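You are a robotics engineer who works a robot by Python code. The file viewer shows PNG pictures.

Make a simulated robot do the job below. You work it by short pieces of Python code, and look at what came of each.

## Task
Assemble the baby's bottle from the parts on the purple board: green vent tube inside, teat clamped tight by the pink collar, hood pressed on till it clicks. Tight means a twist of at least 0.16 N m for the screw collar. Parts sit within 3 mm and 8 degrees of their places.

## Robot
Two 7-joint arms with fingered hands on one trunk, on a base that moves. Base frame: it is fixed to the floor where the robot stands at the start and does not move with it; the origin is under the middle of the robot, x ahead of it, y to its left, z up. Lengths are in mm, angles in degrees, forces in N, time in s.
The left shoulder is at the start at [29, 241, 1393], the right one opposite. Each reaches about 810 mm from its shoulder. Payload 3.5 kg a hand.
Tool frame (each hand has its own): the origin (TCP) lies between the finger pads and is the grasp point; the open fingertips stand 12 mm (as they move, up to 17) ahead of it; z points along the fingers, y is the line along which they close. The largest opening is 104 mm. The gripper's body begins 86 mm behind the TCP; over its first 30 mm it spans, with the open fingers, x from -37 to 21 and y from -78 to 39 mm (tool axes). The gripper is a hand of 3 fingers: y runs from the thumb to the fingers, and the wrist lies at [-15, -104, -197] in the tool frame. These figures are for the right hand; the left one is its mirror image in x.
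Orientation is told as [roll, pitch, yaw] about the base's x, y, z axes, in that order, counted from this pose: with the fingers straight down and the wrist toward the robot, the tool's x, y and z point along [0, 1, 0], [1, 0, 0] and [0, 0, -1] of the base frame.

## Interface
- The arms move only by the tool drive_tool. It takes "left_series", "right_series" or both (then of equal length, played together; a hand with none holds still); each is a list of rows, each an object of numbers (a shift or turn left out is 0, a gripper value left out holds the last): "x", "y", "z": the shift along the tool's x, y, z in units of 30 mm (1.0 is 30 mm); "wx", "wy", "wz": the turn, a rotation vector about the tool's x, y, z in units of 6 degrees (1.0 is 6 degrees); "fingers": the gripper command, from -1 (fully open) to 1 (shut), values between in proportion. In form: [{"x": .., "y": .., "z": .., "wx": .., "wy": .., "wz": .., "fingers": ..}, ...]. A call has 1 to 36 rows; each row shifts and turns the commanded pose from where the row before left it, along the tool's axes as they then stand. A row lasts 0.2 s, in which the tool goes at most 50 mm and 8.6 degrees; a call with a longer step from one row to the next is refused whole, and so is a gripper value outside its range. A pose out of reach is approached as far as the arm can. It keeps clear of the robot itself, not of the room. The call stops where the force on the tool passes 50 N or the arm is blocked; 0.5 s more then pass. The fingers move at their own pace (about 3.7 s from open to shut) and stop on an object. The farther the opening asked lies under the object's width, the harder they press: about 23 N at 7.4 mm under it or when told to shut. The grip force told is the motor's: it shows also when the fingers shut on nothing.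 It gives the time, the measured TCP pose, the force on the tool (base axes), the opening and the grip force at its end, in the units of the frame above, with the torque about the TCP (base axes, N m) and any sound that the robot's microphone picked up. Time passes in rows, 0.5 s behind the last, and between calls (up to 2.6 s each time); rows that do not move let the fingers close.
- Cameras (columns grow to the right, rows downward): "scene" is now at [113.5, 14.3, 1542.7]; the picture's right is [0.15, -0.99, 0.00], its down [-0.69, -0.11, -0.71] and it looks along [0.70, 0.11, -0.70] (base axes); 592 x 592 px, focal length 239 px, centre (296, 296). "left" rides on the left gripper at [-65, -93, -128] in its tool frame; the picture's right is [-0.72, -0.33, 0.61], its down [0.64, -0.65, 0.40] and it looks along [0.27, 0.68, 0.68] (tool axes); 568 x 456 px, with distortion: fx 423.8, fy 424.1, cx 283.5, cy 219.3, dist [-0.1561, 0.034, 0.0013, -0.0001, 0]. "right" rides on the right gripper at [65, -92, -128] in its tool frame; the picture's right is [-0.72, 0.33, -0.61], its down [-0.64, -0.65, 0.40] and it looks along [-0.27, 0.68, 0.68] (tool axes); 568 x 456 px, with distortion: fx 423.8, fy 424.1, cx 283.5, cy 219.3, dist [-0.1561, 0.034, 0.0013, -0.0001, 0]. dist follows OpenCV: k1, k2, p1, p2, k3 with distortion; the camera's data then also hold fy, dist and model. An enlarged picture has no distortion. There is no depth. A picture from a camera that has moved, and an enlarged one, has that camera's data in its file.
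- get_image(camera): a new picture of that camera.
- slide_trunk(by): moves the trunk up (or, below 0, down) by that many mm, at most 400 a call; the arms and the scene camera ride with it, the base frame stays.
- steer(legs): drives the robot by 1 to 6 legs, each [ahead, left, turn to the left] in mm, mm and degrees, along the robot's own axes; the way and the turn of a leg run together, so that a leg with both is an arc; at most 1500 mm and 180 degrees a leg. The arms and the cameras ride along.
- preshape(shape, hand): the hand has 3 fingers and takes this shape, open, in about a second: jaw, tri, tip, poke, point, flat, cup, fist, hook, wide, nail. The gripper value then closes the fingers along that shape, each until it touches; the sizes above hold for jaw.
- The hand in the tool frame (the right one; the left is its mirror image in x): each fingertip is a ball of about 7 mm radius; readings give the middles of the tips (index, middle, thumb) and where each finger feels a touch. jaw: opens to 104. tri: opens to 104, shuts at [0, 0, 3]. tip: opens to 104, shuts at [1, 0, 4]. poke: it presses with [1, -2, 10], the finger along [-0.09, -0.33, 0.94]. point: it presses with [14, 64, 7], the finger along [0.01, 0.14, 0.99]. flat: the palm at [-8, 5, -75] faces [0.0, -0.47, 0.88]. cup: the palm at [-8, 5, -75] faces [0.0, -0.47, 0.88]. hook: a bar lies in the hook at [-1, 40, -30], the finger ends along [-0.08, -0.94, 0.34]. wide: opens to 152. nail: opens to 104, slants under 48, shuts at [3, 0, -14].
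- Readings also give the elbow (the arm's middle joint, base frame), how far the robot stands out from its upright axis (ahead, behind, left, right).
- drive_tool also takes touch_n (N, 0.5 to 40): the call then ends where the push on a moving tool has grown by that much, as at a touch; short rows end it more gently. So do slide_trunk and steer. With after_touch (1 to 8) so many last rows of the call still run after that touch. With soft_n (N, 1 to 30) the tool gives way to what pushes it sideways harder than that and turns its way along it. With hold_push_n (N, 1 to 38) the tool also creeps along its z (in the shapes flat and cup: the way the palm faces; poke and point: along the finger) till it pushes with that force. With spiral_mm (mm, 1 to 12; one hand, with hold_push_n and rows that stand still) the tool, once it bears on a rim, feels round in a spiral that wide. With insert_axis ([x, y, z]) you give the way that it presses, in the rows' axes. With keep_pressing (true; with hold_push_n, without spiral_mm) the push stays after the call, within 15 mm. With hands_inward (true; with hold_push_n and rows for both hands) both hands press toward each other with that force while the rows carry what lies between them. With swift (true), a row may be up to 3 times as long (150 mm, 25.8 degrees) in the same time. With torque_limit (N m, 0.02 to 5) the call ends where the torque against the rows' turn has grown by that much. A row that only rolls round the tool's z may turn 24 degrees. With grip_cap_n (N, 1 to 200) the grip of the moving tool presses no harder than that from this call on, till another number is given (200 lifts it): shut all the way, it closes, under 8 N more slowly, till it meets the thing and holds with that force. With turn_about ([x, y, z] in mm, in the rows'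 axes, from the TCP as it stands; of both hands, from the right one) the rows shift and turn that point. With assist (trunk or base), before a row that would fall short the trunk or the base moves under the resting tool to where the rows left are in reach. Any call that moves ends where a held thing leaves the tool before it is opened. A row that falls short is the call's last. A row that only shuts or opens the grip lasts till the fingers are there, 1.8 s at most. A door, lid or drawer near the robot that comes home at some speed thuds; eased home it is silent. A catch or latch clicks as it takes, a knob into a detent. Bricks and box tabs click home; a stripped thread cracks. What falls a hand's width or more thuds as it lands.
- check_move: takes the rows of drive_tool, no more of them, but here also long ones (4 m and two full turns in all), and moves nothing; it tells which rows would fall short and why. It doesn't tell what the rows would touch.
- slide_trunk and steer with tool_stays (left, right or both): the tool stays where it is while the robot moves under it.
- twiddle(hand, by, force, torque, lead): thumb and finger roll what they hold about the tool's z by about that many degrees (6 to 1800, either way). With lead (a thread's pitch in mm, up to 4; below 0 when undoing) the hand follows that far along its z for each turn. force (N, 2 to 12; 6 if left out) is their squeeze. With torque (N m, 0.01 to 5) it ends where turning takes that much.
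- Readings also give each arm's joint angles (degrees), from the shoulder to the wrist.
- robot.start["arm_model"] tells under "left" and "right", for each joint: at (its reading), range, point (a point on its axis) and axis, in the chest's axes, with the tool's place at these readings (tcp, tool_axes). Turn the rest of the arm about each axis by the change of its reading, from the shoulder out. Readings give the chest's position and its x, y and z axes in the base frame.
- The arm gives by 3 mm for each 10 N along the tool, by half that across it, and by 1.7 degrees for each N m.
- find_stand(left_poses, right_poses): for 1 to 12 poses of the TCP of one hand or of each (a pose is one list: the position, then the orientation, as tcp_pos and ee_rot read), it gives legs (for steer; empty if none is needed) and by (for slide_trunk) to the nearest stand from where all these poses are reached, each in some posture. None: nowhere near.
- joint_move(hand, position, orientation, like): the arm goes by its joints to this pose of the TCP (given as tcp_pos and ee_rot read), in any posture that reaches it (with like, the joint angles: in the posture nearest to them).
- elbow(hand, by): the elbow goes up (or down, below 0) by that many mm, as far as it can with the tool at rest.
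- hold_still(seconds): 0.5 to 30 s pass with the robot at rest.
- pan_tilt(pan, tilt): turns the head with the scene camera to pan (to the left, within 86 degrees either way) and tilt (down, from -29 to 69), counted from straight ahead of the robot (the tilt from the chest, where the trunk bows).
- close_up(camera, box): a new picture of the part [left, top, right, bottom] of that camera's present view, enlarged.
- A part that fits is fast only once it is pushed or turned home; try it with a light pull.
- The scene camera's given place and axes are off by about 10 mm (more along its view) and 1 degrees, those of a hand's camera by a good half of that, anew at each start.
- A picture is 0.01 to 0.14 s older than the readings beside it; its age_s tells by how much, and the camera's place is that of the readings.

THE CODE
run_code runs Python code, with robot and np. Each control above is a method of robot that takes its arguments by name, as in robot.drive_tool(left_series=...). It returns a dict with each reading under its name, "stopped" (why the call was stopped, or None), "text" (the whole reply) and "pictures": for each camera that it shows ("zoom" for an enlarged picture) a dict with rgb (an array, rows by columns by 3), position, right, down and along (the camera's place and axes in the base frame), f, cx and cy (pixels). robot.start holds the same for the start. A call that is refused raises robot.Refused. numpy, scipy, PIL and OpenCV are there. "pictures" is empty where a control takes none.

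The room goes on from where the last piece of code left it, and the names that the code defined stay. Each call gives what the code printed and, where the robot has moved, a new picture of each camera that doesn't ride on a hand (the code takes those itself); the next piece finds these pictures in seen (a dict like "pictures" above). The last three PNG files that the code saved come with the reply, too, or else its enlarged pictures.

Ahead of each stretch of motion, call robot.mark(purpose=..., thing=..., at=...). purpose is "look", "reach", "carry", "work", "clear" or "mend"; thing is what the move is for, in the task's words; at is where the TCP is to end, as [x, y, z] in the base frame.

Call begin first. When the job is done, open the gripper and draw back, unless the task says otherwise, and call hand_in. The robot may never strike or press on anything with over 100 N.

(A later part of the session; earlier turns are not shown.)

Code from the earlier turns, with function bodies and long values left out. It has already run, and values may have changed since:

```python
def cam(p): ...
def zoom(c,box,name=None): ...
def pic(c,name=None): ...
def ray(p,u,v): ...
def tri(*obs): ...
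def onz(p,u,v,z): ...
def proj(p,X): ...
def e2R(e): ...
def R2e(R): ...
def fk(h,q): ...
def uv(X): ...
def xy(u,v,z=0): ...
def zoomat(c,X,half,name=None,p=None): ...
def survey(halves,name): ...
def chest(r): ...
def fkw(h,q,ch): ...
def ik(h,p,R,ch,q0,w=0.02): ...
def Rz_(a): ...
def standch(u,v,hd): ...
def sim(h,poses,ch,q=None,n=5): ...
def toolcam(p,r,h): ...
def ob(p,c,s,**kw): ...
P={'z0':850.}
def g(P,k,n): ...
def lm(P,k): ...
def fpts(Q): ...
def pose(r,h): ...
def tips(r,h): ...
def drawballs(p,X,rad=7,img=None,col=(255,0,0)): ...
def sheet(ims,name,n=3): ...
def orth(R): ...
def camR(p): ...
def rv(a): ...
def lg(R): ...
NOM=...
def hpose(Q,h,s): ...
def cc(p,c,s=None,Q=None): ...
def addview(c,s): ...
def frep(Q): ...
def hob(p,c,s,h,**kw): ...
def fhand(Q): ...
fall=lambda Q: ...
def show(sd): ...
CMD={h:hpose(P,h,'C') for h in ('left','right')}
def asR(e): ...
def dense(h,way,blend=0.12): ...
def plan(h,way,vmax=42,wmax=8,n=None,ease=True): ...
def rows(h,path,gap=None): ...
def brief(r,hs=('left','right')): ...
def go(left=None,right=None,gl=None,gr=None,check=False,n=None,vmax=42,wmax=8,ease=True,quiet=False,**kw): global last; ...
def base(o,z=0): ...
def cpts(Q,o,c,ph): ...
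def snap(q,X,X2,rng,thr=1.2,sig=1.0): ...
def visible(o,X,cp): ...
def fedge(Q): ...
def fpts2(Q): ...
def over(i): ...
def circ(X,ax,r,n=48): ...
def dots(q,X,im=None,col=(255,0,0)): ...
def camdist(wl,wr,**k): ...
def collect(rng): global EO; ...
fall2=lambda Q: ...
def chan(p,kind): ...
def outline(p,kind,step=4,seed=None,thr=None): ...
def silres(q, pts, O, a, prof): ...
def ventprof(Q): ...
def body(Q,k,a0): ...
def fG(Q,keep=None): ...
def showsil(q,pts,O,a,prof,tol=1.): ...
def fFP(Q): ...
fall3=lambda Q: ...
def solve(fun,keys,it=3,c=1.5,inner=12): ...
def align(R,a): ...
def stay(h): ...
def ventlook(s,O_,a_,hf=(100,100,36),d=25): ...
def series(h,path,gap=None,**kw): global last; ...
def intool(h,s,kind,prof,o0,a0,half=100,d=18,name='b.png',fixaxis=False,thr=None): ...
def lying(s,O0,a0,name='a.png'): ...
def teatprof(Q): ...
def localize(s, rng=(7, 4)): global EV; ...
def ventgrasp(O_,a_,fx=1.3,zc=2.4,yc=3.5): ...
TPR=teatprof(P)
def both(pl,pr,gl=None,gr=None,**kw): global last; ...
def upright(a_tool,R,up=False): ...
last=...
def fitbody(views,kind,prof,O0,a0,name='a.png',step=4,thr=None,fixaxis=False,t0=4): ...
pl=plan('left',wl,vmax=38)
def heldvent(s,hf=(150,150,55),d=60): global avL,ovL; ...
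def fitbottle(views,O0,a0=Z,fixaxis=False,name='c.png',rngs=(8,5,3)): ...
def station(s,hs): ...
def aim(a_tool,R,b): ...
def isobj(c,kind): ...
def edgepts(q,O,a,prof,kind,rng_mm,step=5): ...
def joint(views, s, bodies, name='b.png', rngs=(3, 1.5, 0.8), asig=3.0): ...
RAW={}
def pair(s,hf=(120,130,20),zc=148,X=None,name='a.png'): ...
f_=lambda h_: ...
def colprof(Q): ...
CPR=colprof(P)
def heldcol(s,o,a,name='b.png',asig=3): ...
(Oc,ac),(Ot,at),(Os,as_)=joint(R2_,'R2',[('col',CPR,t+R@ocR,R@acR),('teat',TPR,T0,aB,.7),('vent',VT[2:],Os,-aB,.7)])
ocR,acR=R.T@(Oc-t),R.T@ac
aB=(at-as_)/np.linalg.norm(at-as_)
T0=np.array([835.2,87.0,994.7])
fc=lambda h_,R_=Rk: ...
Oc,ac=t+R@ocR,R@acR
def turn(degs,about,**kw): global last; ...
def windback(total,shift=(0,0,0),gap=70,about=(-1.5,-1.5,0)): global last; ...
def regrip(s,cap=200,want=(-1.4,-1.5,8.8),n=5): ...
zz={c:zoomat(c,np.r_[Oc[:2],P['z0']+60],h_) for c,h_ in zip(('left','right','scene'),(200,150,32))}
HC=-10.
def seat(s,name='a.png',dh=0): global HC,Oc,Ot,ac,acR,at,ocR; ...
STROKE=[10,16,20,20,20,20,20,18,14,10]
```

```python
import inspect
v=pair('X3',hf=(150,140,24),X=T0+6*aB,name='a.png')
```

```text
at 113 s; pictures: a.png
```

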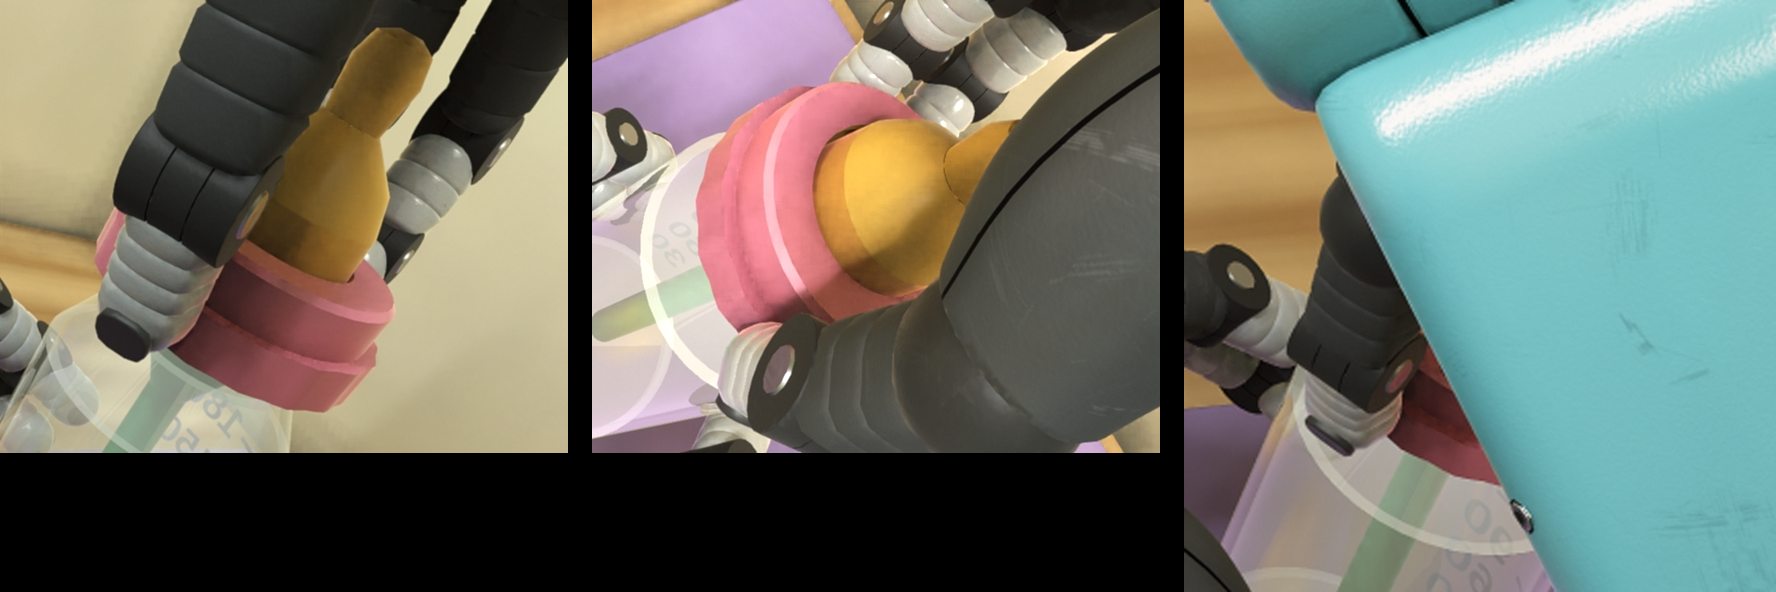

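```python
robot.mark(purpose='work',thing='pink collar',at=[838,89,993])
r=turn([4,4,4,4,0,0],[-2.0,-1.8,4],hold_push_n=3,torque_limit=0.2)
seat('X4',dh=-0.1);print(HC)
```

```text
t 114.1 stopped: None
  left [835.9  87.1 925.1] [-66.7, 0.3, 29.9] dcmd [-2.6 -2.7  0.4] [ 0.1  0.4 -0.1] F [3.4, -1.9, -0.4] T [0.02, 0.07, -0.06] gap 47.0 grip 22.8
     q [29.5, -2.6, -54.1, 69.2, -10.3, -18.0, 106.9] elbow uv [ 524.2   29.5 1028.2] tips [[-6.5, 31.6, 4.3], [10.2, 33.8, 3.6], [0.2, -33.7, 3.0]]
  right [838.9  87.8 992.5] [-0.1, -1.0, -46.4] dcmd [0. 0. 0.] [0. 0. 0.] F [-2.6, 1.9, 3.1] T [0.17, 0.13, 0.05] gap 45.5 grip 23.0
     q [36.0, -9.9, -19.9, 90.3, -40.3, -116.5, 68.1] elbow uv [ 458.  -352.6 1060.2] tips [[6.1, 29.8, 3.7], [-12.8, 30.1, 3.6], [0.0, -33.7, 3.1]]
  chest [326.7, 81.0, 1295.7]
  * left_mean force: [2.2, -1.41, -0.16]
  * left_touch: [[-6.0, 27.6, 4.0], [10.1, 28.4, 4.7], [0.0, -28.6, 2.1]]
  * right_mean force: [-1.84, 2.09, 3.03]
  * right_touch: [[4.6, 27.1, 3.4], [-10.1, 25.7, 4.5], [0.3, -29.1, 3.4]]
  * right joints allow a turn about the tool's z of: [0.0, -260.0]
turned 16.099999999999998
pts {('left', 0): 66, ('right', 0): 74, ('scene', 0): 0} rms mm 0.12
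pts {('left', 0): 56, ('left', 1): 73, ('right', 0): 65, ('right', 1): 30, ('scene', 0): 0, ('scene', 1): 0} rms mm 0.10
col-teat [  0.8   0.1 -11.5] col axis [-0.02, -0.002, 1.0] teat axis [-0.012, 0.001, 1.0] col [835.5  87.5 983.7] col in tool [-2.3 -2.3  9.4] [-0.018, 0.005, -1.0]
-11.535851966481413
at 114 s; pictures: scene, a.png
```

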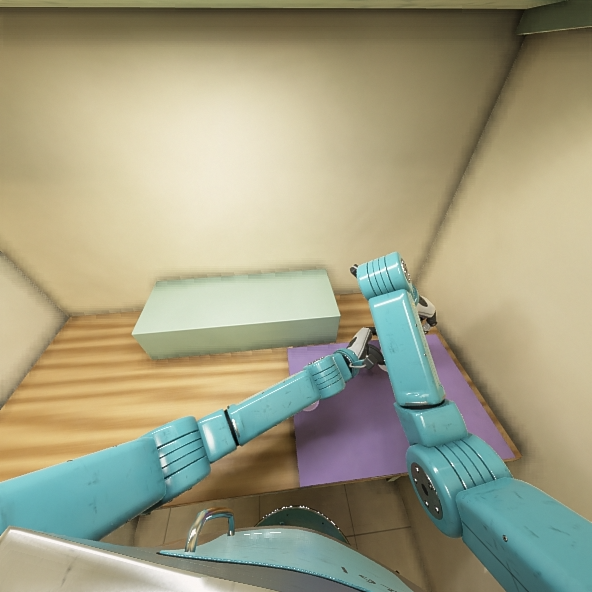

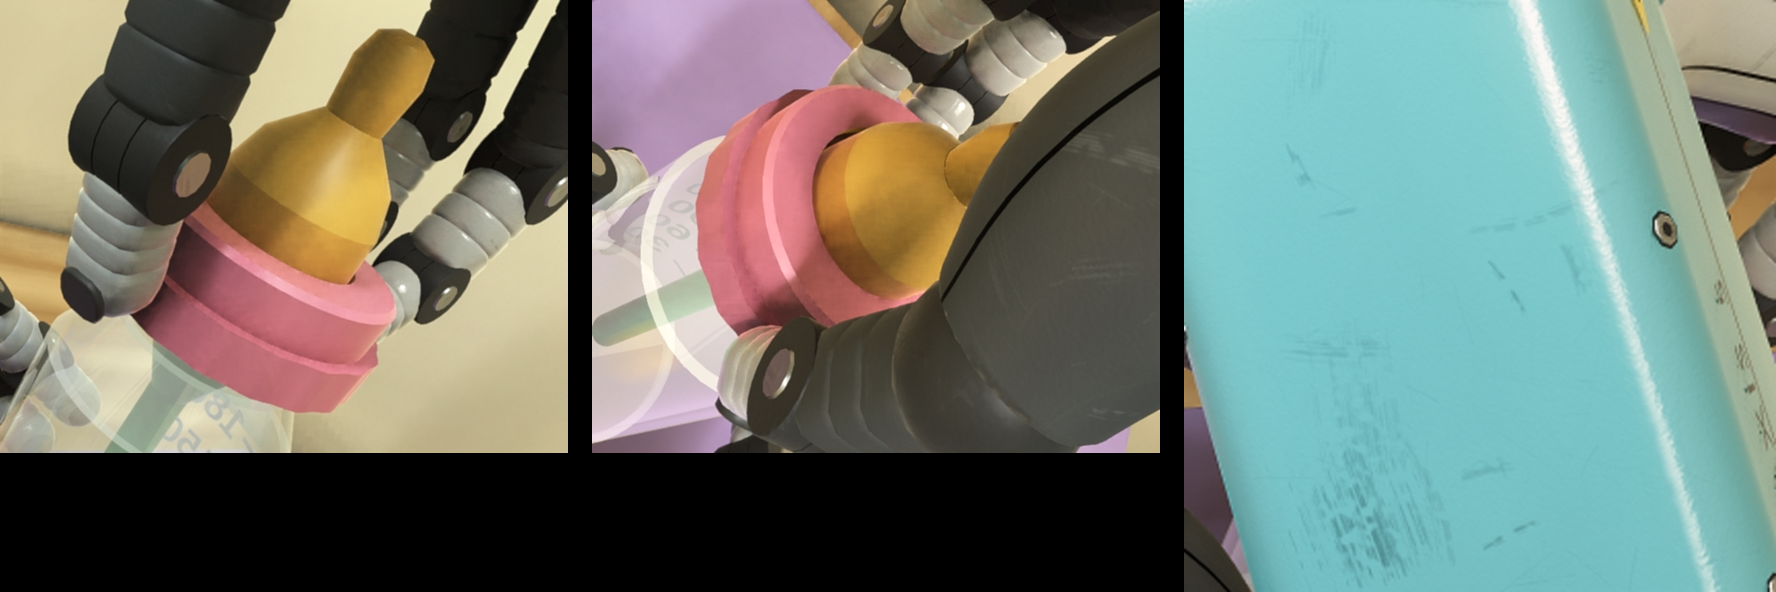

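```python
robot.mark(purpose='work',thing='pink collar',at=[834,86,993])
windback(182,(0,0,0),gap=70,about=(-2,-1.8,0)); seat('Y1'); print(HC)
```

```text
t 118.4 stopped: None
  right [834.1  88.1 992.9] [-0.1, 1.1, 135.9] dcmd [0. 0. 0.] [0. 0. 0.] F [-0.1, 1.2, 0.6] T [-0.01, 0.0, -0.01] gap 73.1 grip 0.0
     q [58.9, 21.2, -37.1, 63.0, 79.7, -103.6, -86.1] elbow uv [ 484.1 -517.2 1148.6] tips [[5.8, 42.4, 3.3], [-12.0, 41.8, 3.4], [-0.4, -43.7, 3.2]]
  chest [326.8, 81.1, 1296.1]
  * left_touch: [[-5.6, 26.7, 3.2], [11.0, 28.2, 5.0], [-0.1, -30.3, 2.3]]
  * right joints allow a turn about the tool's z of: [180.0, -90.0]
pts {('left', 0): 65, ('right', 0): 73, ('scene', 0): 86} rms mm 0.13
pts {('left', 0): 60, ('left', 1): 58, ('right', 0): 70, ('right', 1): 42, ('scene', 0): 78, ('scene', 1): 18} rms mm 0.13
col-teat [  0.5  -0.7 -12.3] col axis [-0.028, 0.01, 1.0] teat axis [-0.017, 0.004, 1.0] col [836.3  87.9 984.3] col in tool [-0.9 -3.1  7.6] [0.011, 0.008, -1.0]
-12.291927600737953
at 118 s; pictures: scene, a.png
```

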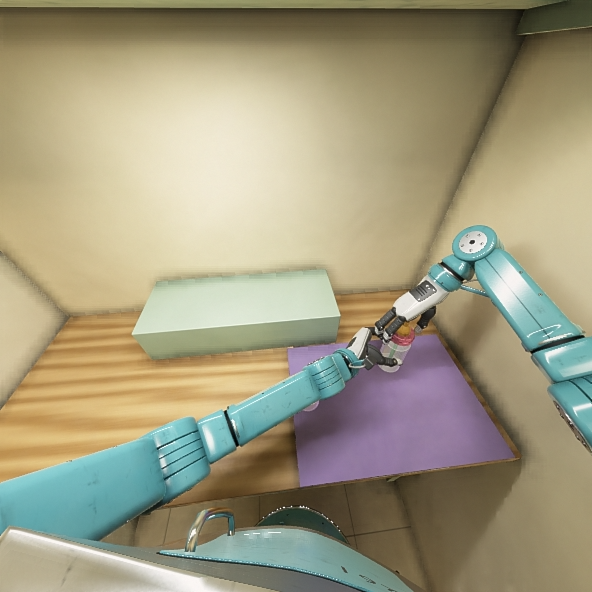

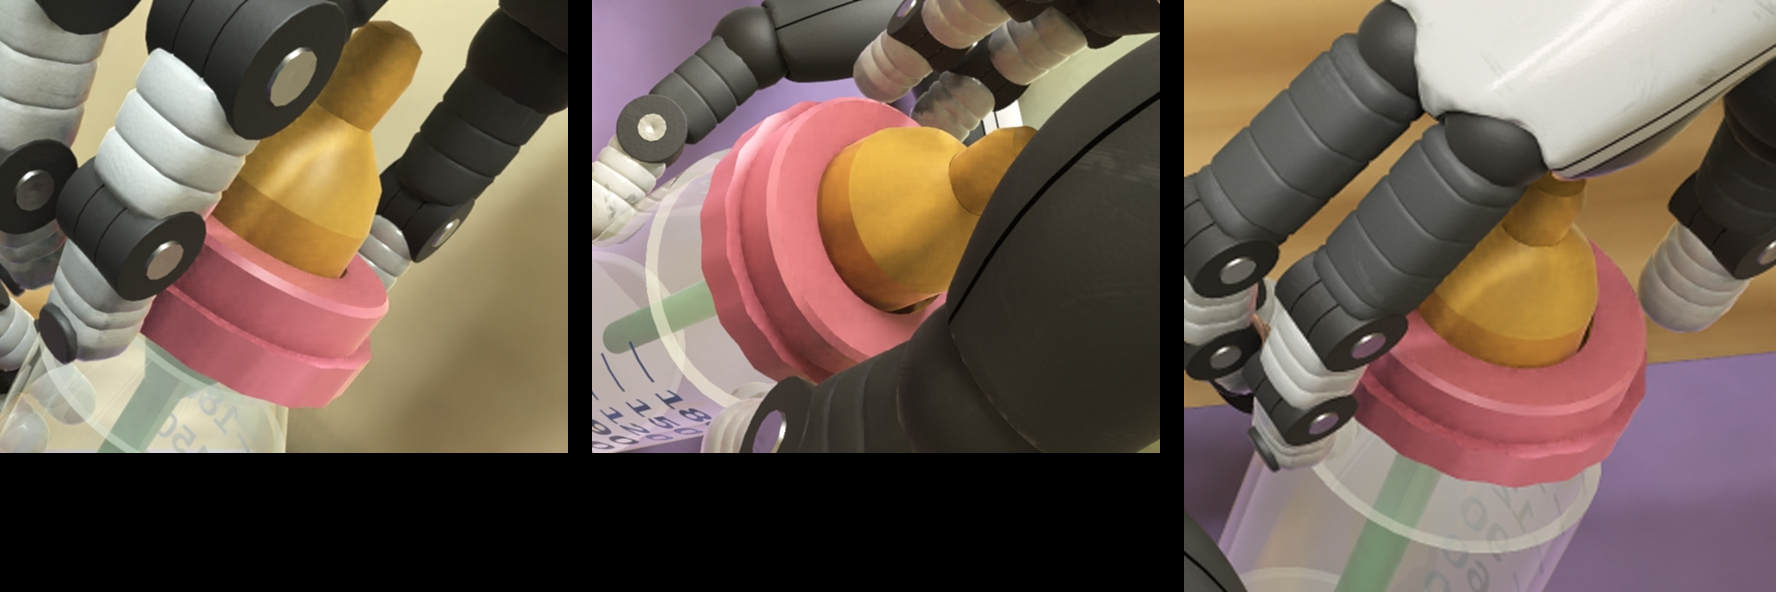

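```python
regrip('Y1',want=(-2.0,-1.8,8.8))
r=turn([7]*24,[-2.0,-1.8,4],hold_push_n=3,torque_limit=0.2)
seat('Y2',dh=-0.8);print(HC)
```

```text
trim [ 1.1 -1.3 -1.2] [-0.1 -0.3  0. ]
t 119.9 stopped: None
  right [832.3  87.2 993.7] [0.1, 1.1, 135.7] dcmd [-1.2 -0.6  0.6] [-0.4  0.3 -0.2] F [0.2, 0.9, 0.5] T [0.01, -0.01, -0.01] gap 50.8 grip 22.7
     q [58.8, 21.5, -36.9, 63.6, 79.6, -103.7, -85.6] elbow uv [ 481.1 -518.7 1150. ] tips [[5.3, 29.2, 4.7], [-11.1, 30.8, 3.5], [-0.5, -35.3, 2.6]]
  chest [326.8, 81.0, 1296.1]
  * left_mean force: [0.4, -0.19, -0.01]
  * left_touch: [[-6.1, 27.2, 3.2], [11.4, 28.1, 5.0], [-1.4, -30.1, 1.9]]
  * right_mean force: [-0.5, 0.47, -0.13]
  * right_touch: [[4.7, 24.9, 4.2], [-8.9, 25.6, 3.0], [0.6, -30.4, 2.9]]
  * right joints allow a turn about the tool's z of: [180.0, -90.0]
t 122.9 stopped: stopped in row 12 (right hand): the torque grew by the amount asked; the commanded pose is now the measured one
  left [836.1  87.8 926.5] [-66.6, 0.5, 29.4] dcmd [-2.4 -2.   1.8] [ 0.1  0.6 -0.6] F [1.7, 0.7, 0.2] T [0.0, 0.06, -0.16] gap 47.0 grip 23.0
     q [30.3, -2.1, -55.0, 69.1, -9.0, -17.8, 106.9] elbow uv [ 529.    32.  1033.4] tips [[-6.0, 32.2, 4.3], [10.2, 33.8, 3.6], [-0.1, -33.6, 3.8]]
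  right [835.2  89.7 992.5] [-1.2, 0.2, 58.6] dcmd [0. 0. 0.] [0. 0. 0.] F [-1.4, 0.4, 0.0] T [-0.02, 0.05, 0.15] gap 45.4 grip 23.3
     q [35.7, 28.8, -26.8, 105.2, 44.0, -81.3, -3.0] elbow uv [ 392.2 -532.8 1077.5] tips [[7.0, 28.4, 4.2], [-10.6, 31.0, 4.1], [-2.0, -34.3, 3.1]]
  chest [326.8, 80.9, 1296.0]
  * left_touch: [[-6.9, 27.7, 2.5], [10.8, 29.0, 5.0], [0.0, -29.6, 2.4]]
  * right_touch: [[4.7, 24.9, 4.1], [-8.7, 26.0, 3.9], [-0.3, -29.4, 3.5]]
  * right joints allow a turn about the tool's z of: [100.0, -160.0]
  * stopped in row 12 (right hand): the torque grew by the amount asked; the commanded pose is now the measured one
turned 77.1
pts {('left', 0): 94, ('right', 0): 72, ('scene', 0): 108} rms mm 0.12
pts {('left', 0): 88, ('left', 1): 86, ('right', 0): 71, ('right', 1): 42, ('scene', 0): 88, ('scene', 1): 40} rms mm 0.14
col-teat [  1.5  -0.5 -13.4] col axis [-0.009, -0.012, 1.0] teat axis [0.165, -0.068, 0.984] col [837.1  85.5 982.8] col in tool [-3.1 -2.7  8.6] [-0.019, -0.018, -1.0]
-13.418459332154043
at 123 s; pictures: scene, a.png
```

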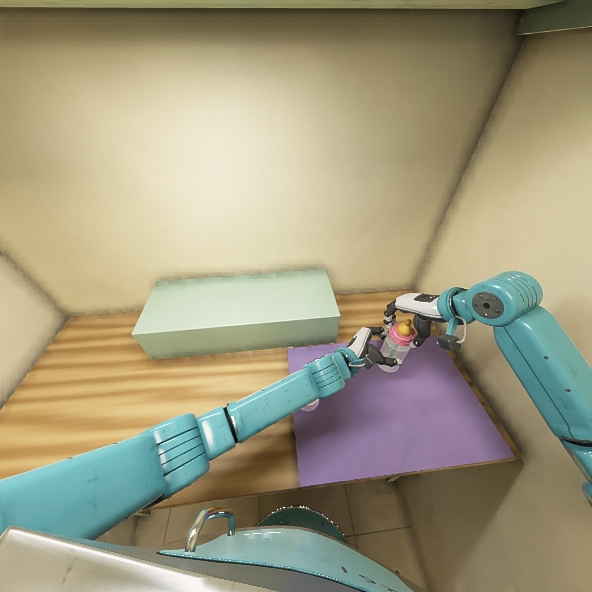

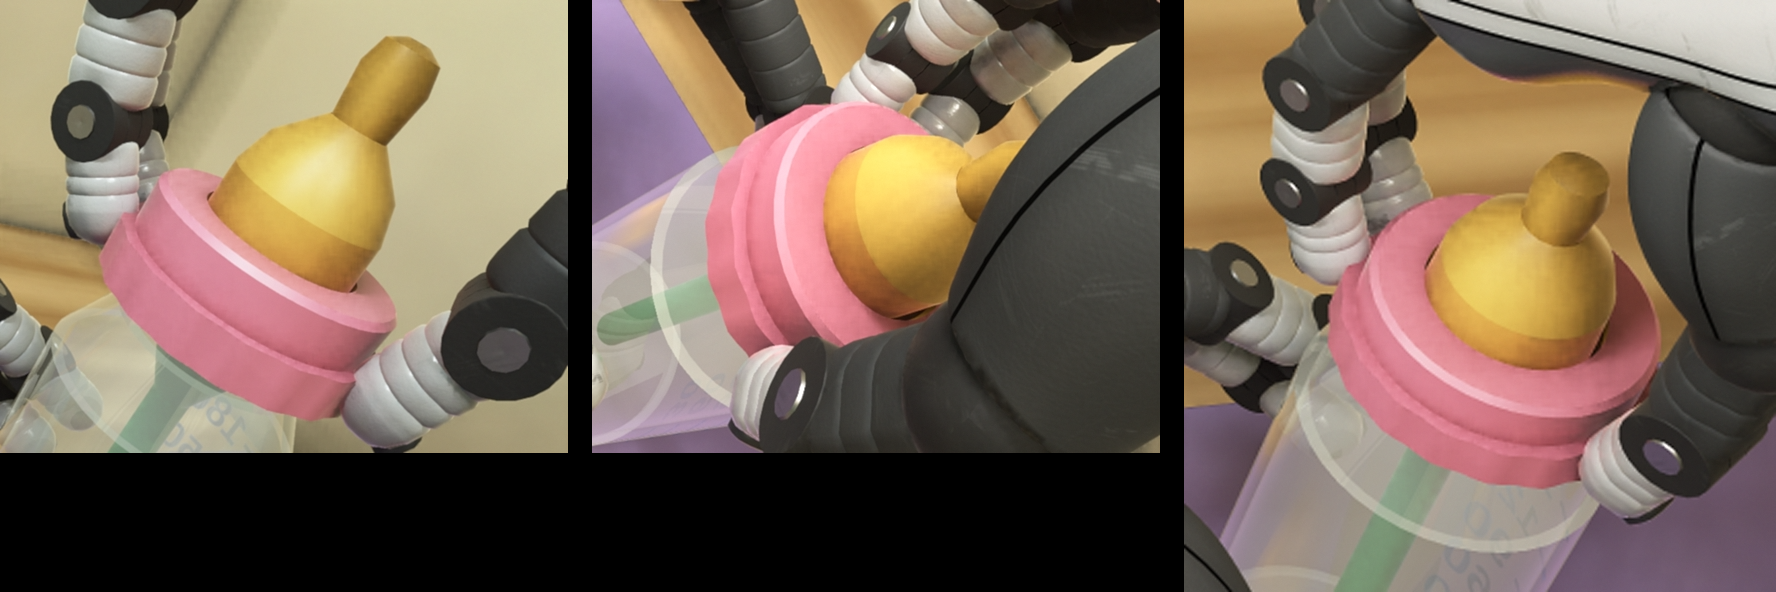

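```python
v={c:RAW['Y2',c] for c in ('left','right','scene')}
for h0 in (-12.5,-13,-13.5):
    (Oc_,ac_),(Ot_,at_)=joint(v,'Y2',[('col',CPR,Oc,ac),('teat',TPR[2:],Oc-h0*ac,ac,1.5)],rngs=(3,2,1,.8),name='b.png')
    print(Oc_-Ot_,ac_.round(3).tolist(),at_.round(3).tolist())
print(TPR,CPR)
```

```text
pts {('left', 0): 86, ('left', 1): 89, ('right', 0): 64, ('right', 1): 46, ('scene', 0): 83, ('scene', 1): 50} rms mm 0.13
[  1.5  -0.4 -13.5] [-0.012, -0.012, 1.0] [0.164, -0.067, 0.984]
pts {('left', 0): 86, ('left', 1): 87, ('right', 0): 69, ('right', 1): 46, ('scene', 0): 86, ('scene', 1): 41} rms mm 0.12
[  1.5  -0.5 -13.4] [-0.013, -0.012, 1.0] [0.167, -0.072, 0.983]
pts {('left', 0): 87, ('left', 1): 86, ('right', 0): 72, ('right', 1): 49, ('scene', 0): 100, ('scene', 1): 52} rms mm 0.12
[  1.5  -0.4 -13.5] [-0.013, -0.014, 1.0] [0.157, -0.067, 0.985]
[(0, 20.608940677322707), (2.929734656855165, 20.608940677322707), (2.929734656855165, 15.423591525323543), (13.552306308644111, 15.423591525323543), (22.034936334624835, 12.554660373652757), (25.02284379457691, 9.447588444996283), (27.987914157889016, 5.112472932109856), (37.85100149765643, 6.267924529058439), (42.56863523902376, 5.0373233141565095)] [(0, 28.449969172160333), (8.5, 28.449969172160333), (8.5, 25.527782574114262), (17.193114309480013, 25.527782574114262), (18.770611966801727, 24.388878310321726)]
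at 123 s; pictures: b.png
```

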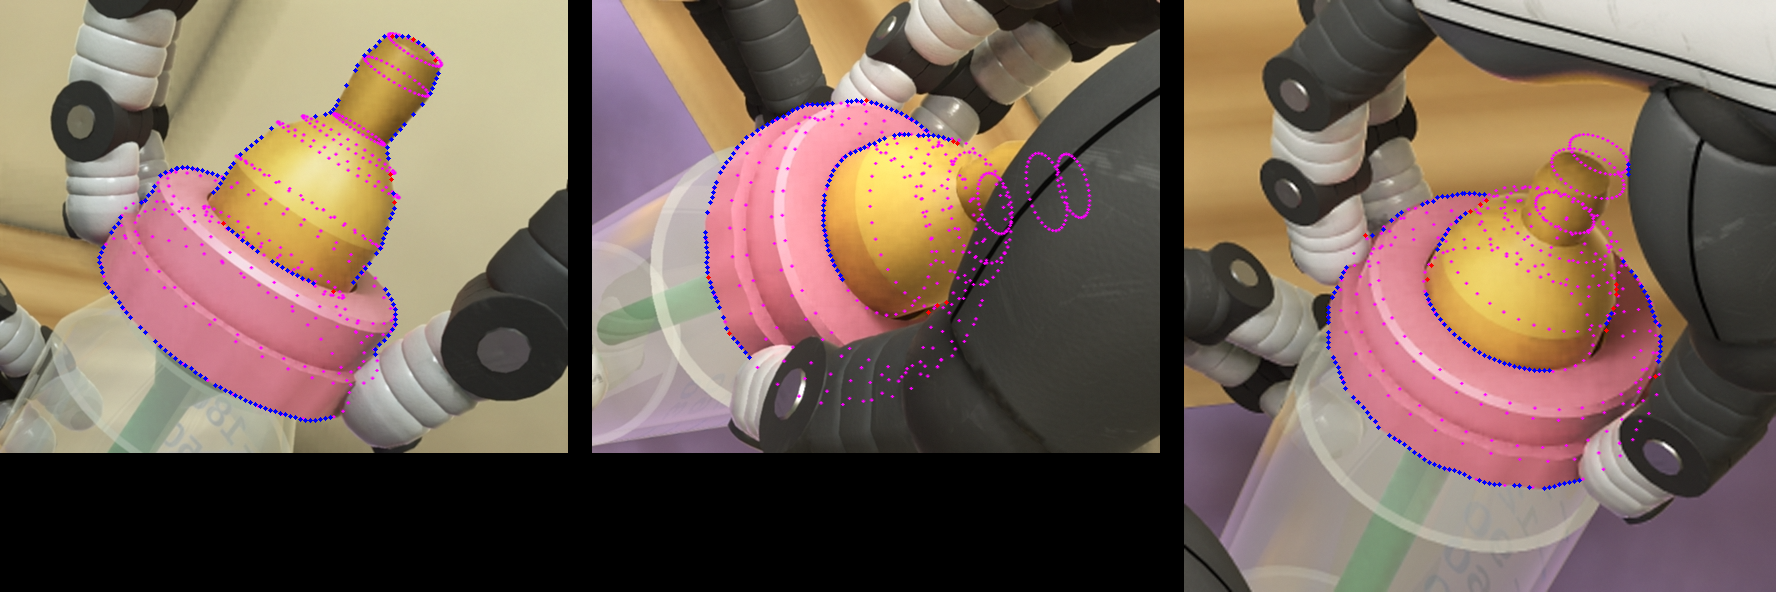

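```python
(Oc,ac),(Ot,at)=joint(v,'Y2',[('col',CPR,Oc,ac),('teat',TPR[2:],Oc+13*ac,ac,.15)],rngs=(1.5,1,.8),name='b.png')
HC=(Oc-Ot)@ac
print(Oc-Ot,ac.round(3).tolist(),at.round(3).tolist(),HC)
```

```text
pts {('left', 0): 83, ('left', 1): 65, ('right', 0): 72, ('right', 1): 37, ('scene', 0): 82, ('scene', 1): 35} rms mm 0.12
[ -1.2   0.1 -13.2] [-0.015, -0.008, 1.0] [-0.007, -0.013, 1.0] -13.14513368512356
at 123 s; pictures: b.png
```

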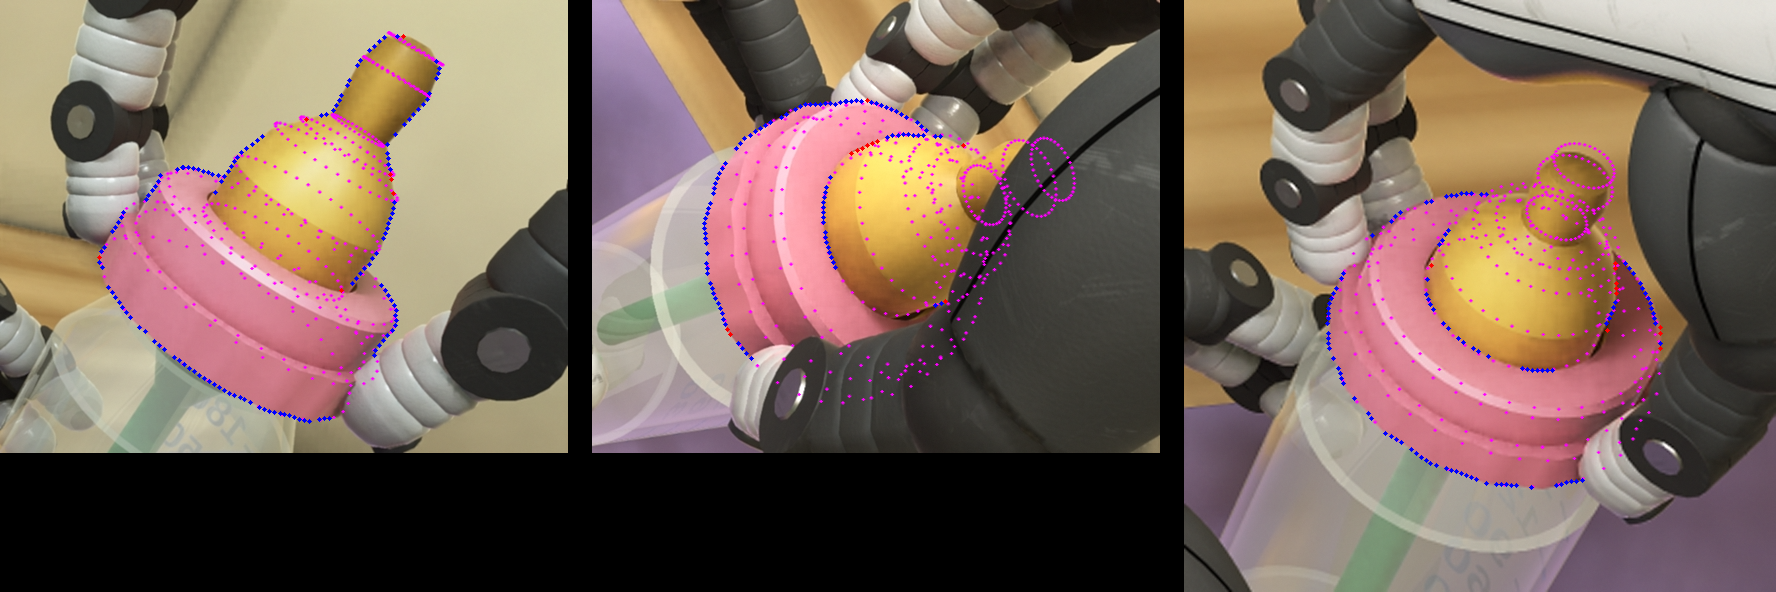

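```python
robot.mark(purpose='work',thing='pink collar',at=[835,90,993])
r=turn([2]*12,[-2.5,-2.2,4],hold_push_n=3,torque_limit=0.12)
v=pair('Y3',hf=(150,140,24),X=T0+6*aB,name='a.png')
TT=[]
for i in range(8):
    q=robot.get_image(camera='left')
    if 'left_ft_torque' in q: TT.append(q['left_ft_torque']+q['right_ft_torque'])
print(np.array(TT).mean(0).round(3).tolist() if TT else list(q))
```

```text
t 124.0 stopped: stopped in row 3 (right hand): the torque grew by the amount asked; the commanded pose is now the measured one
  left [836.1  87.9 926.7] [-66.7, 0.5, 28.8] dcmd [-2.4 -1.9  2. ] [ 0.   0.6 -1.2] F [0.7, -0.4, 0.5] T [-0.01, 0.04, -0.23] gap 47.0 grip 22.8
     q [31.0, -1.7, -55.9, 68.9, -7.9, -17.6, 106.9] elbow uv [ 531.8   30.1 1032.2] tips [[-6.0, 32.2, 4.3], [10.2, 33.8, 3.6], [0.8, -34.0, 2.7]]
  right [835.   90.2 992.4] [-1.3, 0.1, 56.0] dcmd [0. 0. 0.] [0. 0. 0.] F [-0.1, 0.7, 1.0] T [-0.08, 0.03, 0.23] gap 45.4 grip 22.8
     q [35.2, 28.4, -26.9, 106.2, 41.6, -81.6, -0.2] elbow uv [ 388.  -531.9 1075.5] tips [[7.0, 28.4, 4.2], [-11.7, 29.8, 4.0], [-0.6, -33.5, 2.6]]
  chest [326.7, 80.9, 1296.0]
  * left_touch: [[-6.2, 27.8, 2.5], [11.2, 29.6, 4.8], [1.6, -29.4, 1.5]]
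  * right_touch: [[5.0, 25.6, 3.5], [-8.4, 25.4, 4.5], [-0.9, -30.2, 3.5]]
  * right joints allow a turn about the tool's z of: [100.0, -170.0]
  * stopped in row 3 (right hand): the torque grew by the amount asked; the commanded pose is now the measured one
turned 2.6000000000000014
['stopped', 'text', 'taken', 'pictures']
at 124 s; pictures: scene, a.png
```

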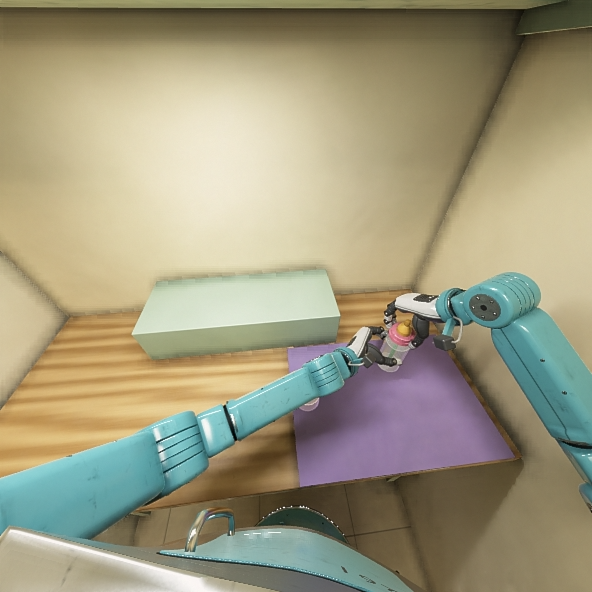

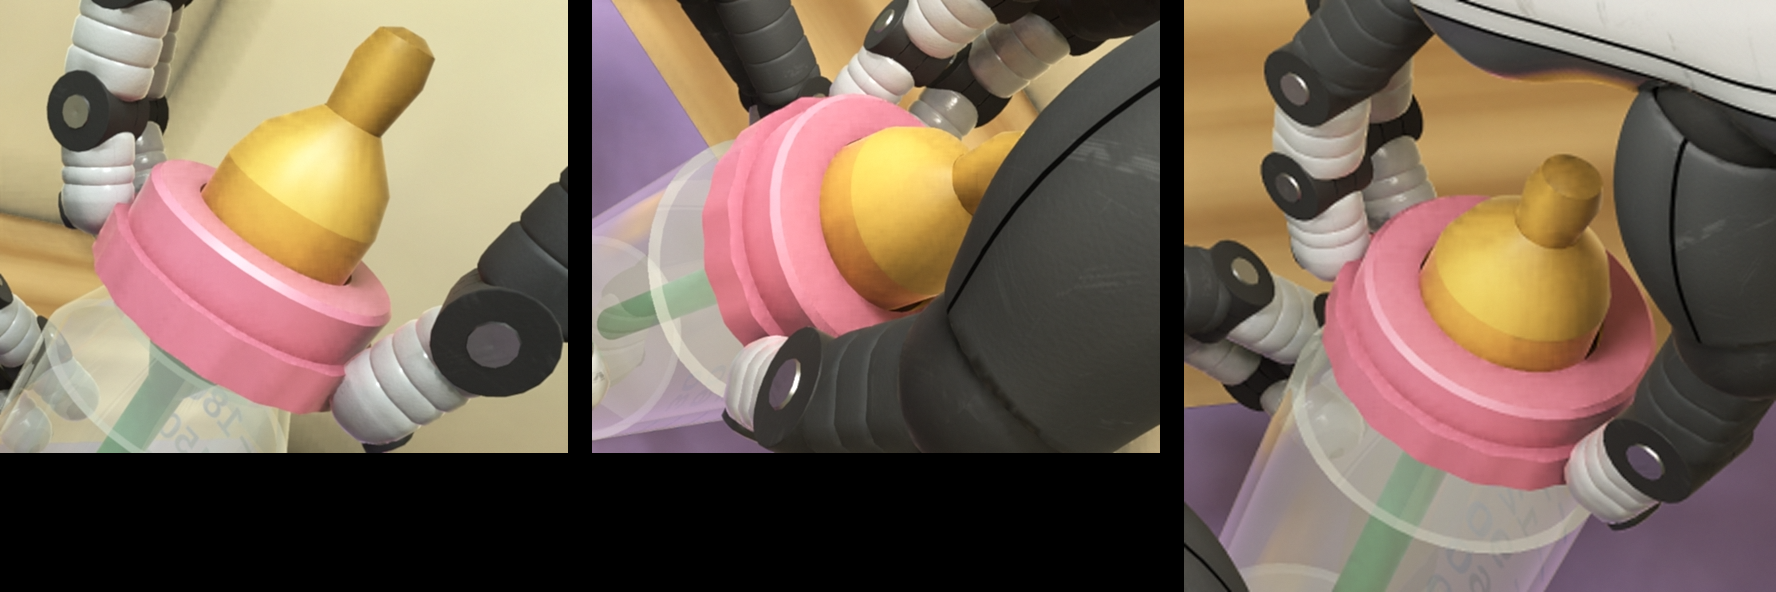

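```python
ch=chest(last);H0=base('hood');print(H0,Oc)
tl,Rl=pose(last,'left');print(Rl.round(2).tolist())
print([ (j['range']) for j in robot.start['arm_model']['left']['joints']] if 'joints' in robot.start['arm_model']['left'] else robot.start['arm_model']['left'].keys())
B=Oc[:2]
for yw in (56,40):
    sim('right',[('up',[*B,1075],[0,0,yw]),('overhood',[*H0[:2],1000],[0,0,58]),('hood',[*H0[:2],891],[0,0,58]),('up',[700,190,1060],[0,0,45]),('over',[*B,1080],[0,0,30]),('on',[*B,1020],[0,0,30])],ch)
d=-Rl[:,2].copy();d[2]=0;d/=np.linalg.norm(d)
sim('left',[('back',tl+60*d,Rl),('overhood',[*H0[:2],980],[0,0,-10]),('hood',[*H0[:2],891],[0,0,-10]),('up',[700,190,1060],[0,0,-15]),('over',[*B,1080],[0,0,-15]),('on',[*B,1020],[0,0,-15])],ch)
sim('right',[('up',[*B,1075],[0,0,40]),('park',xy(620,-500,1085),[0,0,0])],ch)
print(uv(np.r_[B,0]),xy(620,-500,1085))
```

```text
[645.3 228.5 862.7] [837.6  85.4 982.1]
[[-0.2, 0.88, 0.44], [0.34, 0.48, -0.81], [-0.92, -0.01, -0.4]]
dict_keys(['at', 'range', 'point', 'axis', 'slides', 'tcp', 'tool_axes'])
right up err 0.0 [ 45.  29. -24. 109.  48. -93.   3.] elb [ 424. -544. 1107.] wr [ 637. -470. 1272.]
right overhood err 0.0 [ 33.   9. -52. 122.  17. -96.  26.] elb [ 422. -427. 1041.] wr [ 566. -245. 1197.]
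right hood err 0.0 [ 25.  13. -56. 110.  10. -76.  25.] elb [ 375. -437. 1021.] wr [ 566. -245. 1088.]
right up err 0.0 [  40.    9.  -42.  125.   19. -108.   31.] elb [ 449. -441. 1064.] wr [ 579. -286. 1257.]
right over err 0.0 [  43.   22.  -24.  115.   27. -104.   25.] elb [ 436. -512. 1090.] wr [ 625. -424. 1277.]
right on err 0.0 [ 35.  23. -26. 113.  23. -94.  25.] elb [ 405. -509. 1067.] wr [ 625. -424. 1217.]
right up err 0.0 [ 43.  26. -24. 113.  36. -98.  18.] elb [ 427. -530. 1097.] wr [ 627. -442. 1272.]
right overhood err 0.0 [ 34.   9. -52. 122.  17. -96.  26.] elb [ 423. -429. 1042.] wr [ 566. -245. 1197.]
right hood err 0.0 [ 25.  13. -57. 110.  11. -76.  25.] elb [ 376. -438. 1021.] wr [ 566. -245. 1088.]
right up err 0.0 [  40.   10.  -42.  125.   20. -108.   31.] elb [ 449. -443. 1065.] wr [ 579. -286. 1257.]
right over err 0.0 [  43.   22.  -24.  115.   27. -104.   26.] elb [ 435. -513. 1091.] wr [ 625. -424. 1277.]
right on err 0.0 [ 35.  23. -26. 113.  23. -94.  25.] elb [ 404. -511. 1068.] wr [ 625. -424. 1217.]
left back err 0.0 [ 29.  10. -57.  81.  -3. -19. 107.] elb [ 539.   92. 1029.] wr [ 657. -159.  992.]
left overhood err 0.0 [ 66.  31. -88. 127.  30. -78.  66.] elb [ 663.  166. 1170.] wr [ 595. -106. 1177.]
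left hood err 0.0 [ 58.  30. -94. 116.  18. -67.  67.] elb [ 640.  167. 1131.] wr [ 595. -106. 1088.]
left up err 0.0 [ 77.  21. -81. 117.  46. -80.  58.] elb [ 687.  106. 1216.] wr [ 625. -164. 1257.]
left over err 0.0 [ 83. -10. -79.  67.  51. -69.  43.] elb [ 651.  -52. 1247.] wr [ 676. -329. 1277.]
left on err 0.0 [ 78. -11. -83.  65.  47. -64.  44.] elb [ 644.  -51. 1217.] wr [ 676. -329. 1217.]
right up err 0.0 [ 43.  26. -24. 113.  36. -98.  18.] elb [ 427. -530. 1097.] wr [ 627. -442. 1272.]
right park err 0.0 [  35.   45.  -22.  136.   31. -115.   60.] elb [ 351. -595. 1118.] wr [ 526. -451. 1282.]
[ 730.1 -419.4    0. ] [ 795.3  -44.2 1085. ]
at 124 s; pictures: none, as the robot has not moved
```

```python
print(robot.start['arm_model']['left']['range'])
def handproj(h,t,R,X):
    n,Rn=NOM[h];c=t+R@n;Y=(np.atleast_2d(X)-c)@(R@Rn);return (Y[:,:2]/Y[:,2:]*424+[283.5,219.3]).round(),np.linalg.norm(Y,axis=1).round()
Xs=np.array([[*B,1090],[*B,990],[*B,865],[*H0[:2],890]])
for u,v_,z,e in [(700,-30,990,[-66.7,0,29]),(700,-30,990,[-66.7,0,15]),(680,-20,990,[-75,0,20]),(640,-20,980,[-75,0,25]),(600,-20,980,[-75,0,35]),(600,-20,980,[-67,0,35]),(600,-20,980,[-70,-10,35])]:
    p=xy(u,v_,z);print(u,v_,z,e,handproj('left',p,e2R(e),Xs)[0].tolist())
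    sim('left',[('back',tl+60*d,Rl),('park',p,e)],ch)
```

```text
[[-66.0, 170.0], [-23.0, 147.0], [-147.0, 147.0], [2.0, 144.0], [-164.0, 164.0], [-115.0, 115.0], [-172.0, 172.0]]
700 -30 990 [-66.7, 0, 29] [[682.0, 165.0], [591.0, 248.0], [504.0, 327.0], [442.0, 428.0]]
left back err 0.0 [ 29.  10. -57.  81.  -3. -19. 107.] elb [ 539.   92. 1029.] wr [ 657. -159.  992.]
left park err 0.0 [-11.  68. -25. 121.   6.   2. 117.] elb [ 458.  369. 1166.] wr [ 618.  168. 1054.]
700 -30 990 [-66.7, 0, 15] [[581.0, 107.0], [510.0, 188.0], [440.0, 267.0], [411.0, 374.0]]
left back err 0.0 [ 29.  10. -57.  81.  -3. -19. 107.] elb [ 539.   92. 1029.] wr [ 657. -159.  992.]
left park err 0.0 [ 32.  76. -70. 112.  11.  18. 118.] elb [ 523.  363. 1210.] wr [ 668.  182. 1054.]
680 -20 990 [-75, 0, 20] [[561.0, 164.0], [490.0, 231.0], [418.0, 300.0], [378.0, 384.0]]
left back err 0.0 [ 29.  10. -57.  81.  -3. -19. 107.] elb [ 539.   92. 1029.] wr [ 657. -159.  992.]
left park err 0.0 [ -0.  72. -41. 113.  16.  22. 111.] elb [ 481.  371. 1184.] wr [ 632.  195. 1027.]
640 -20 980 [-75, 0, 25] [[566.0, 155.0], [495.0, 222.0], [422.0, 292.0], [366.0, 349.0]]
left back err 0.0 [ 29.  10. -57.  81.  -3. -19. 107.] elb [ 539.   92. 1029.] wr [ 657. -159.  992.]
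left park err 0.0 [-27.  64. -17. 120.   7.  17. 111.] elb [ 416.  372. 1159.] wr [ 573.  190. 1017.]
600 -20 980 [-75, 0, 35] [[594.0, 176.0], [520.0, 242.0], [444.0, 311.0], [365.0, 338.0]]
left back err 0.0 [ 29.  10. -57.  81.  -3. -19. 107.] elb [ 539.   92. 1029.] wr [ 657. -159.  992.]
left park err 0.0 [-46.  47.  -4. 128.  -7.  10. 113.] elb [ 317.  350. 1139.] wr [ 498.  176. 1017.]
600 -20 980 [-67, 0, 35] [[635.0, 127.0], [558.0, 206.0], [482.0, 283.0], [393.0, 320.0]]
left back err 0.0 [ 29.  10. -57.  81.  -3. -19. 107.] elb [ 539.   92. 1029.] wr [ 657. -159.  992.]
left park err 0.0 [-48.  51.  -3. 134. -12.  -0. 115.] elb [ 328.  362. 1153.] wr [ 498.  169. 1043.]
600 -20 980 [-70, -10, 35] [[586.0, 157.0], [528.0, 236.0], [467.0, 319.0], [386.0, 351.0]]
left back err 0.0 [ 29.  10. -57.  81.  -3. -19. 107.] elb [ 539.   92. 1029.] wr [ 657. -159.  992.]
left park err 0.0 [-47.  42.  -2. 129. -14.  12. 107.] elb [ 295.  336. 1130.] wr [ 490.  172. 1014.]
at 124 s; pictures: none, as the robot has not moved
```

```python
sc=cc(pic('scene'),'scene','Y3')
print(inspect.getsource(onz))
for px in [(66,318),(2,408)]:
    print(uv(onz(sc,px,850.5)))
pk=xy(670,-40,990);ek=[-72,-5,12]
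print(handproj('left',pk,e2R(ek),Xs))
CMD['left']=pose(last,'left');tl,Rl=CMD['left']
wayL=[(tl+55*d+[0,0,4],None),(xy(698,-280,972),[-68,-1,24]),(xy(688,-200,988),[-70,-3,20]),(pk,ek)]
sim('left',[(str(i),p,Rl if e is None else e) for i,(p,e) in enumerate(wayL)],ch)
pl=[CMD['left']]+plan('left',wayL,40,8)
print(len(pl),robot.check_move(left_series=rows('left',pl,80))['text'])
```

```text
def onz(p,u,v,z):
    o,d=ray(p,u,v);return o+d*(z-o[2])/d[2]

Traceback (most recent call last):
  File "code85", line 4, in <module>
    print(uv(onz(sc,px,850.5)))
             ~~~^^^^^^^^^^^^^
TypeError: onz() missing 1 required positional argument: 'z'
at 124 s; pictures: none, as the robot has not moved
```

```python
for px in [(66,318),(2,408)]:
    print(uv(onz(sc,*px,850.5)))
pk=xy(670,-40,990);ek=[-72,-5,12]
print(handproj('left',pk,e2R(ek),Xs))
CMD['left']=pose(last,'left');tl,Rl=CMD['left']
wayL=[(tl+55*d+[0,0,4],None),(xy(698,-280,972),[-68,-1,24]),(xy(688,-200,988),[-70,-3,20]),(pk,ek)]
sim('left',[(str(i),p,Rl if e is None else e) for i,(p,e) in enumerate(wayL)],ch)
pl=[CMD['left']]+plan('left',wayL,40,8)
print(len(pl),robot.check_move(left_series=rows('left',pl,80))['text'])
```

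```text
[1006.8  553.5  850.5]
[719.9 540.6 850.5]
(array([[498., 120.],
       [441., 195.],
       [382., 273.],
       [352., 362.]]), array([525., 533., 568., 346.]))
left 0 err 0.0 [ 29.   9. -57.  81.  -3. -20. 107.] elb [ 540.   89. 1029.] wr [ 656. -164.  996.]
left 1 err 0.0 [ 26.  29. -59. 105.   3. -22. 108.] elb [ 540.  190. 1044.] wr [ 633.  -74. 1030.]
left 2 err 0.0 [ 24.  45. -59. 114.   7. -10. 109.] elb [ 534.  269. 1084.] wr [ 636.   12. 1036.]
left 3 err 0.0 [ 16.  72. -56. 111.  10.  25. 111.] elb [ 505.  362. 1184.] wr [ 648.  179. 1027.]
13 every row is in reach
left fingertips at the last pose, as now bent (base frame): [[598.0, 358.0, 995.0], [600.0, 364.0, 979.0], [534.0, 347.0, 983.0]]
at 124 s; pictures: scene
```

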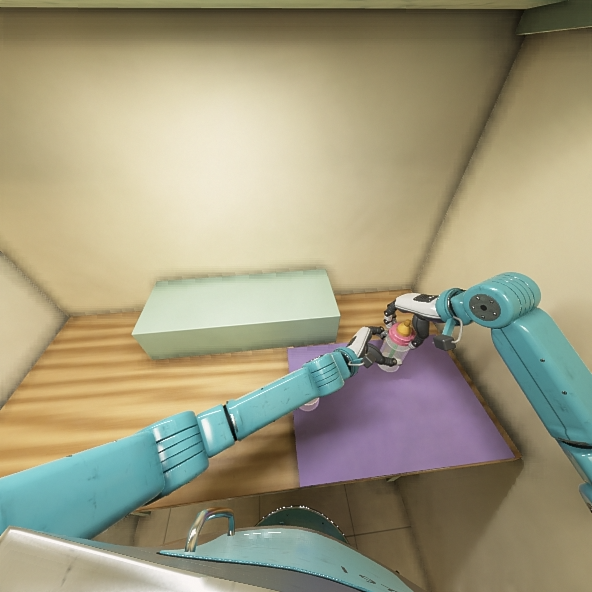

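```python
robot.mark(purpose='clear',thing='bottle',at=[float(x) for x in pk])
r=series('left',pl,gap=78);brief(r,['right'])
S_=station('Z1',['left','right','scene'])
RAW['Z1','left']=zoomat('left',np.r_[B,945],110,p=S_['left']);RAW['Z1','scene']=zoomat('scene',np.r_[B,945],40,p=S_['scene'])
zh={c:zoomat(c,H0+[0,0,26],hf,p=S_[c]) for c,hf in (('left',70),('scene',24))}
sheet([S_['left']['rgb'],RAW['Z1','left']['rgb'],RAW['Z1','scene']['rgb'],S_['right']['rgb'],zh['left']['rgb'],zh['scene']['rgb']],'a.png')
```

```text
t 128.1 stopped: None
  left [568.6 358.1 987.9] [-72.2, -5.2, 12.2] dcmd [ 1.2 -0.4 -2.1] [-0.2 -0.2  0.2] F [0.8, -0.5, 0.3] T [0.02, -0.03, -0.01] gap 79.1 grip 0.1
     q [14.8, 71.4, -55.6, 110.4, 10.2, 25.2, 111.1] elbow uv [ 501.8  361.5 1181.1] tips [[-6.7, 46.3, 3.6], [10.5, 46.3, 4.0], [0.2, -46.9, 3.5]]
  chest [326.6, 80.9, 1296.1]
  * right_touch: [[5.3, 24.9, 4.8], [-8.5, 26.8, 4.1], [-1.3, -30.1, 3.1]]
  * left joints allow a turn about the tool's z of: [350.0, -20.0]
t 128.1 stopped: None
  right [835.   90.2 992.3] [-1.2, 0.1, 55.6] dcmd [ 0.   0.  -0.1] [ 0.1  0.1 -0.4] F [-0.5, -0.6, 0.2] T [-0.07, 0.02, 0.02] gap 44.5 grip 22.8
     q [35.1, 28.4, -26.9, 106.3, 41.3, -81.7, 0.3] elbow uv [ 389.  -533.7 1073.2] tips [[6.2, 28.2, 4.5], [-10.5, 30.3, 4.5], [-1.9, -35.5, 2.9]]
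  chest [326.6, 80.9, 1296.1]
  * right_touch: [[5.3, 24.9, 4.8], [-8.5, 26.8, 4.1], [-1.3, -30.1, 3.1]]
  * left joints allow a turn about the tool's z of: [350.0, -20.0]
at 128 s; pictures: scene, a.png
```

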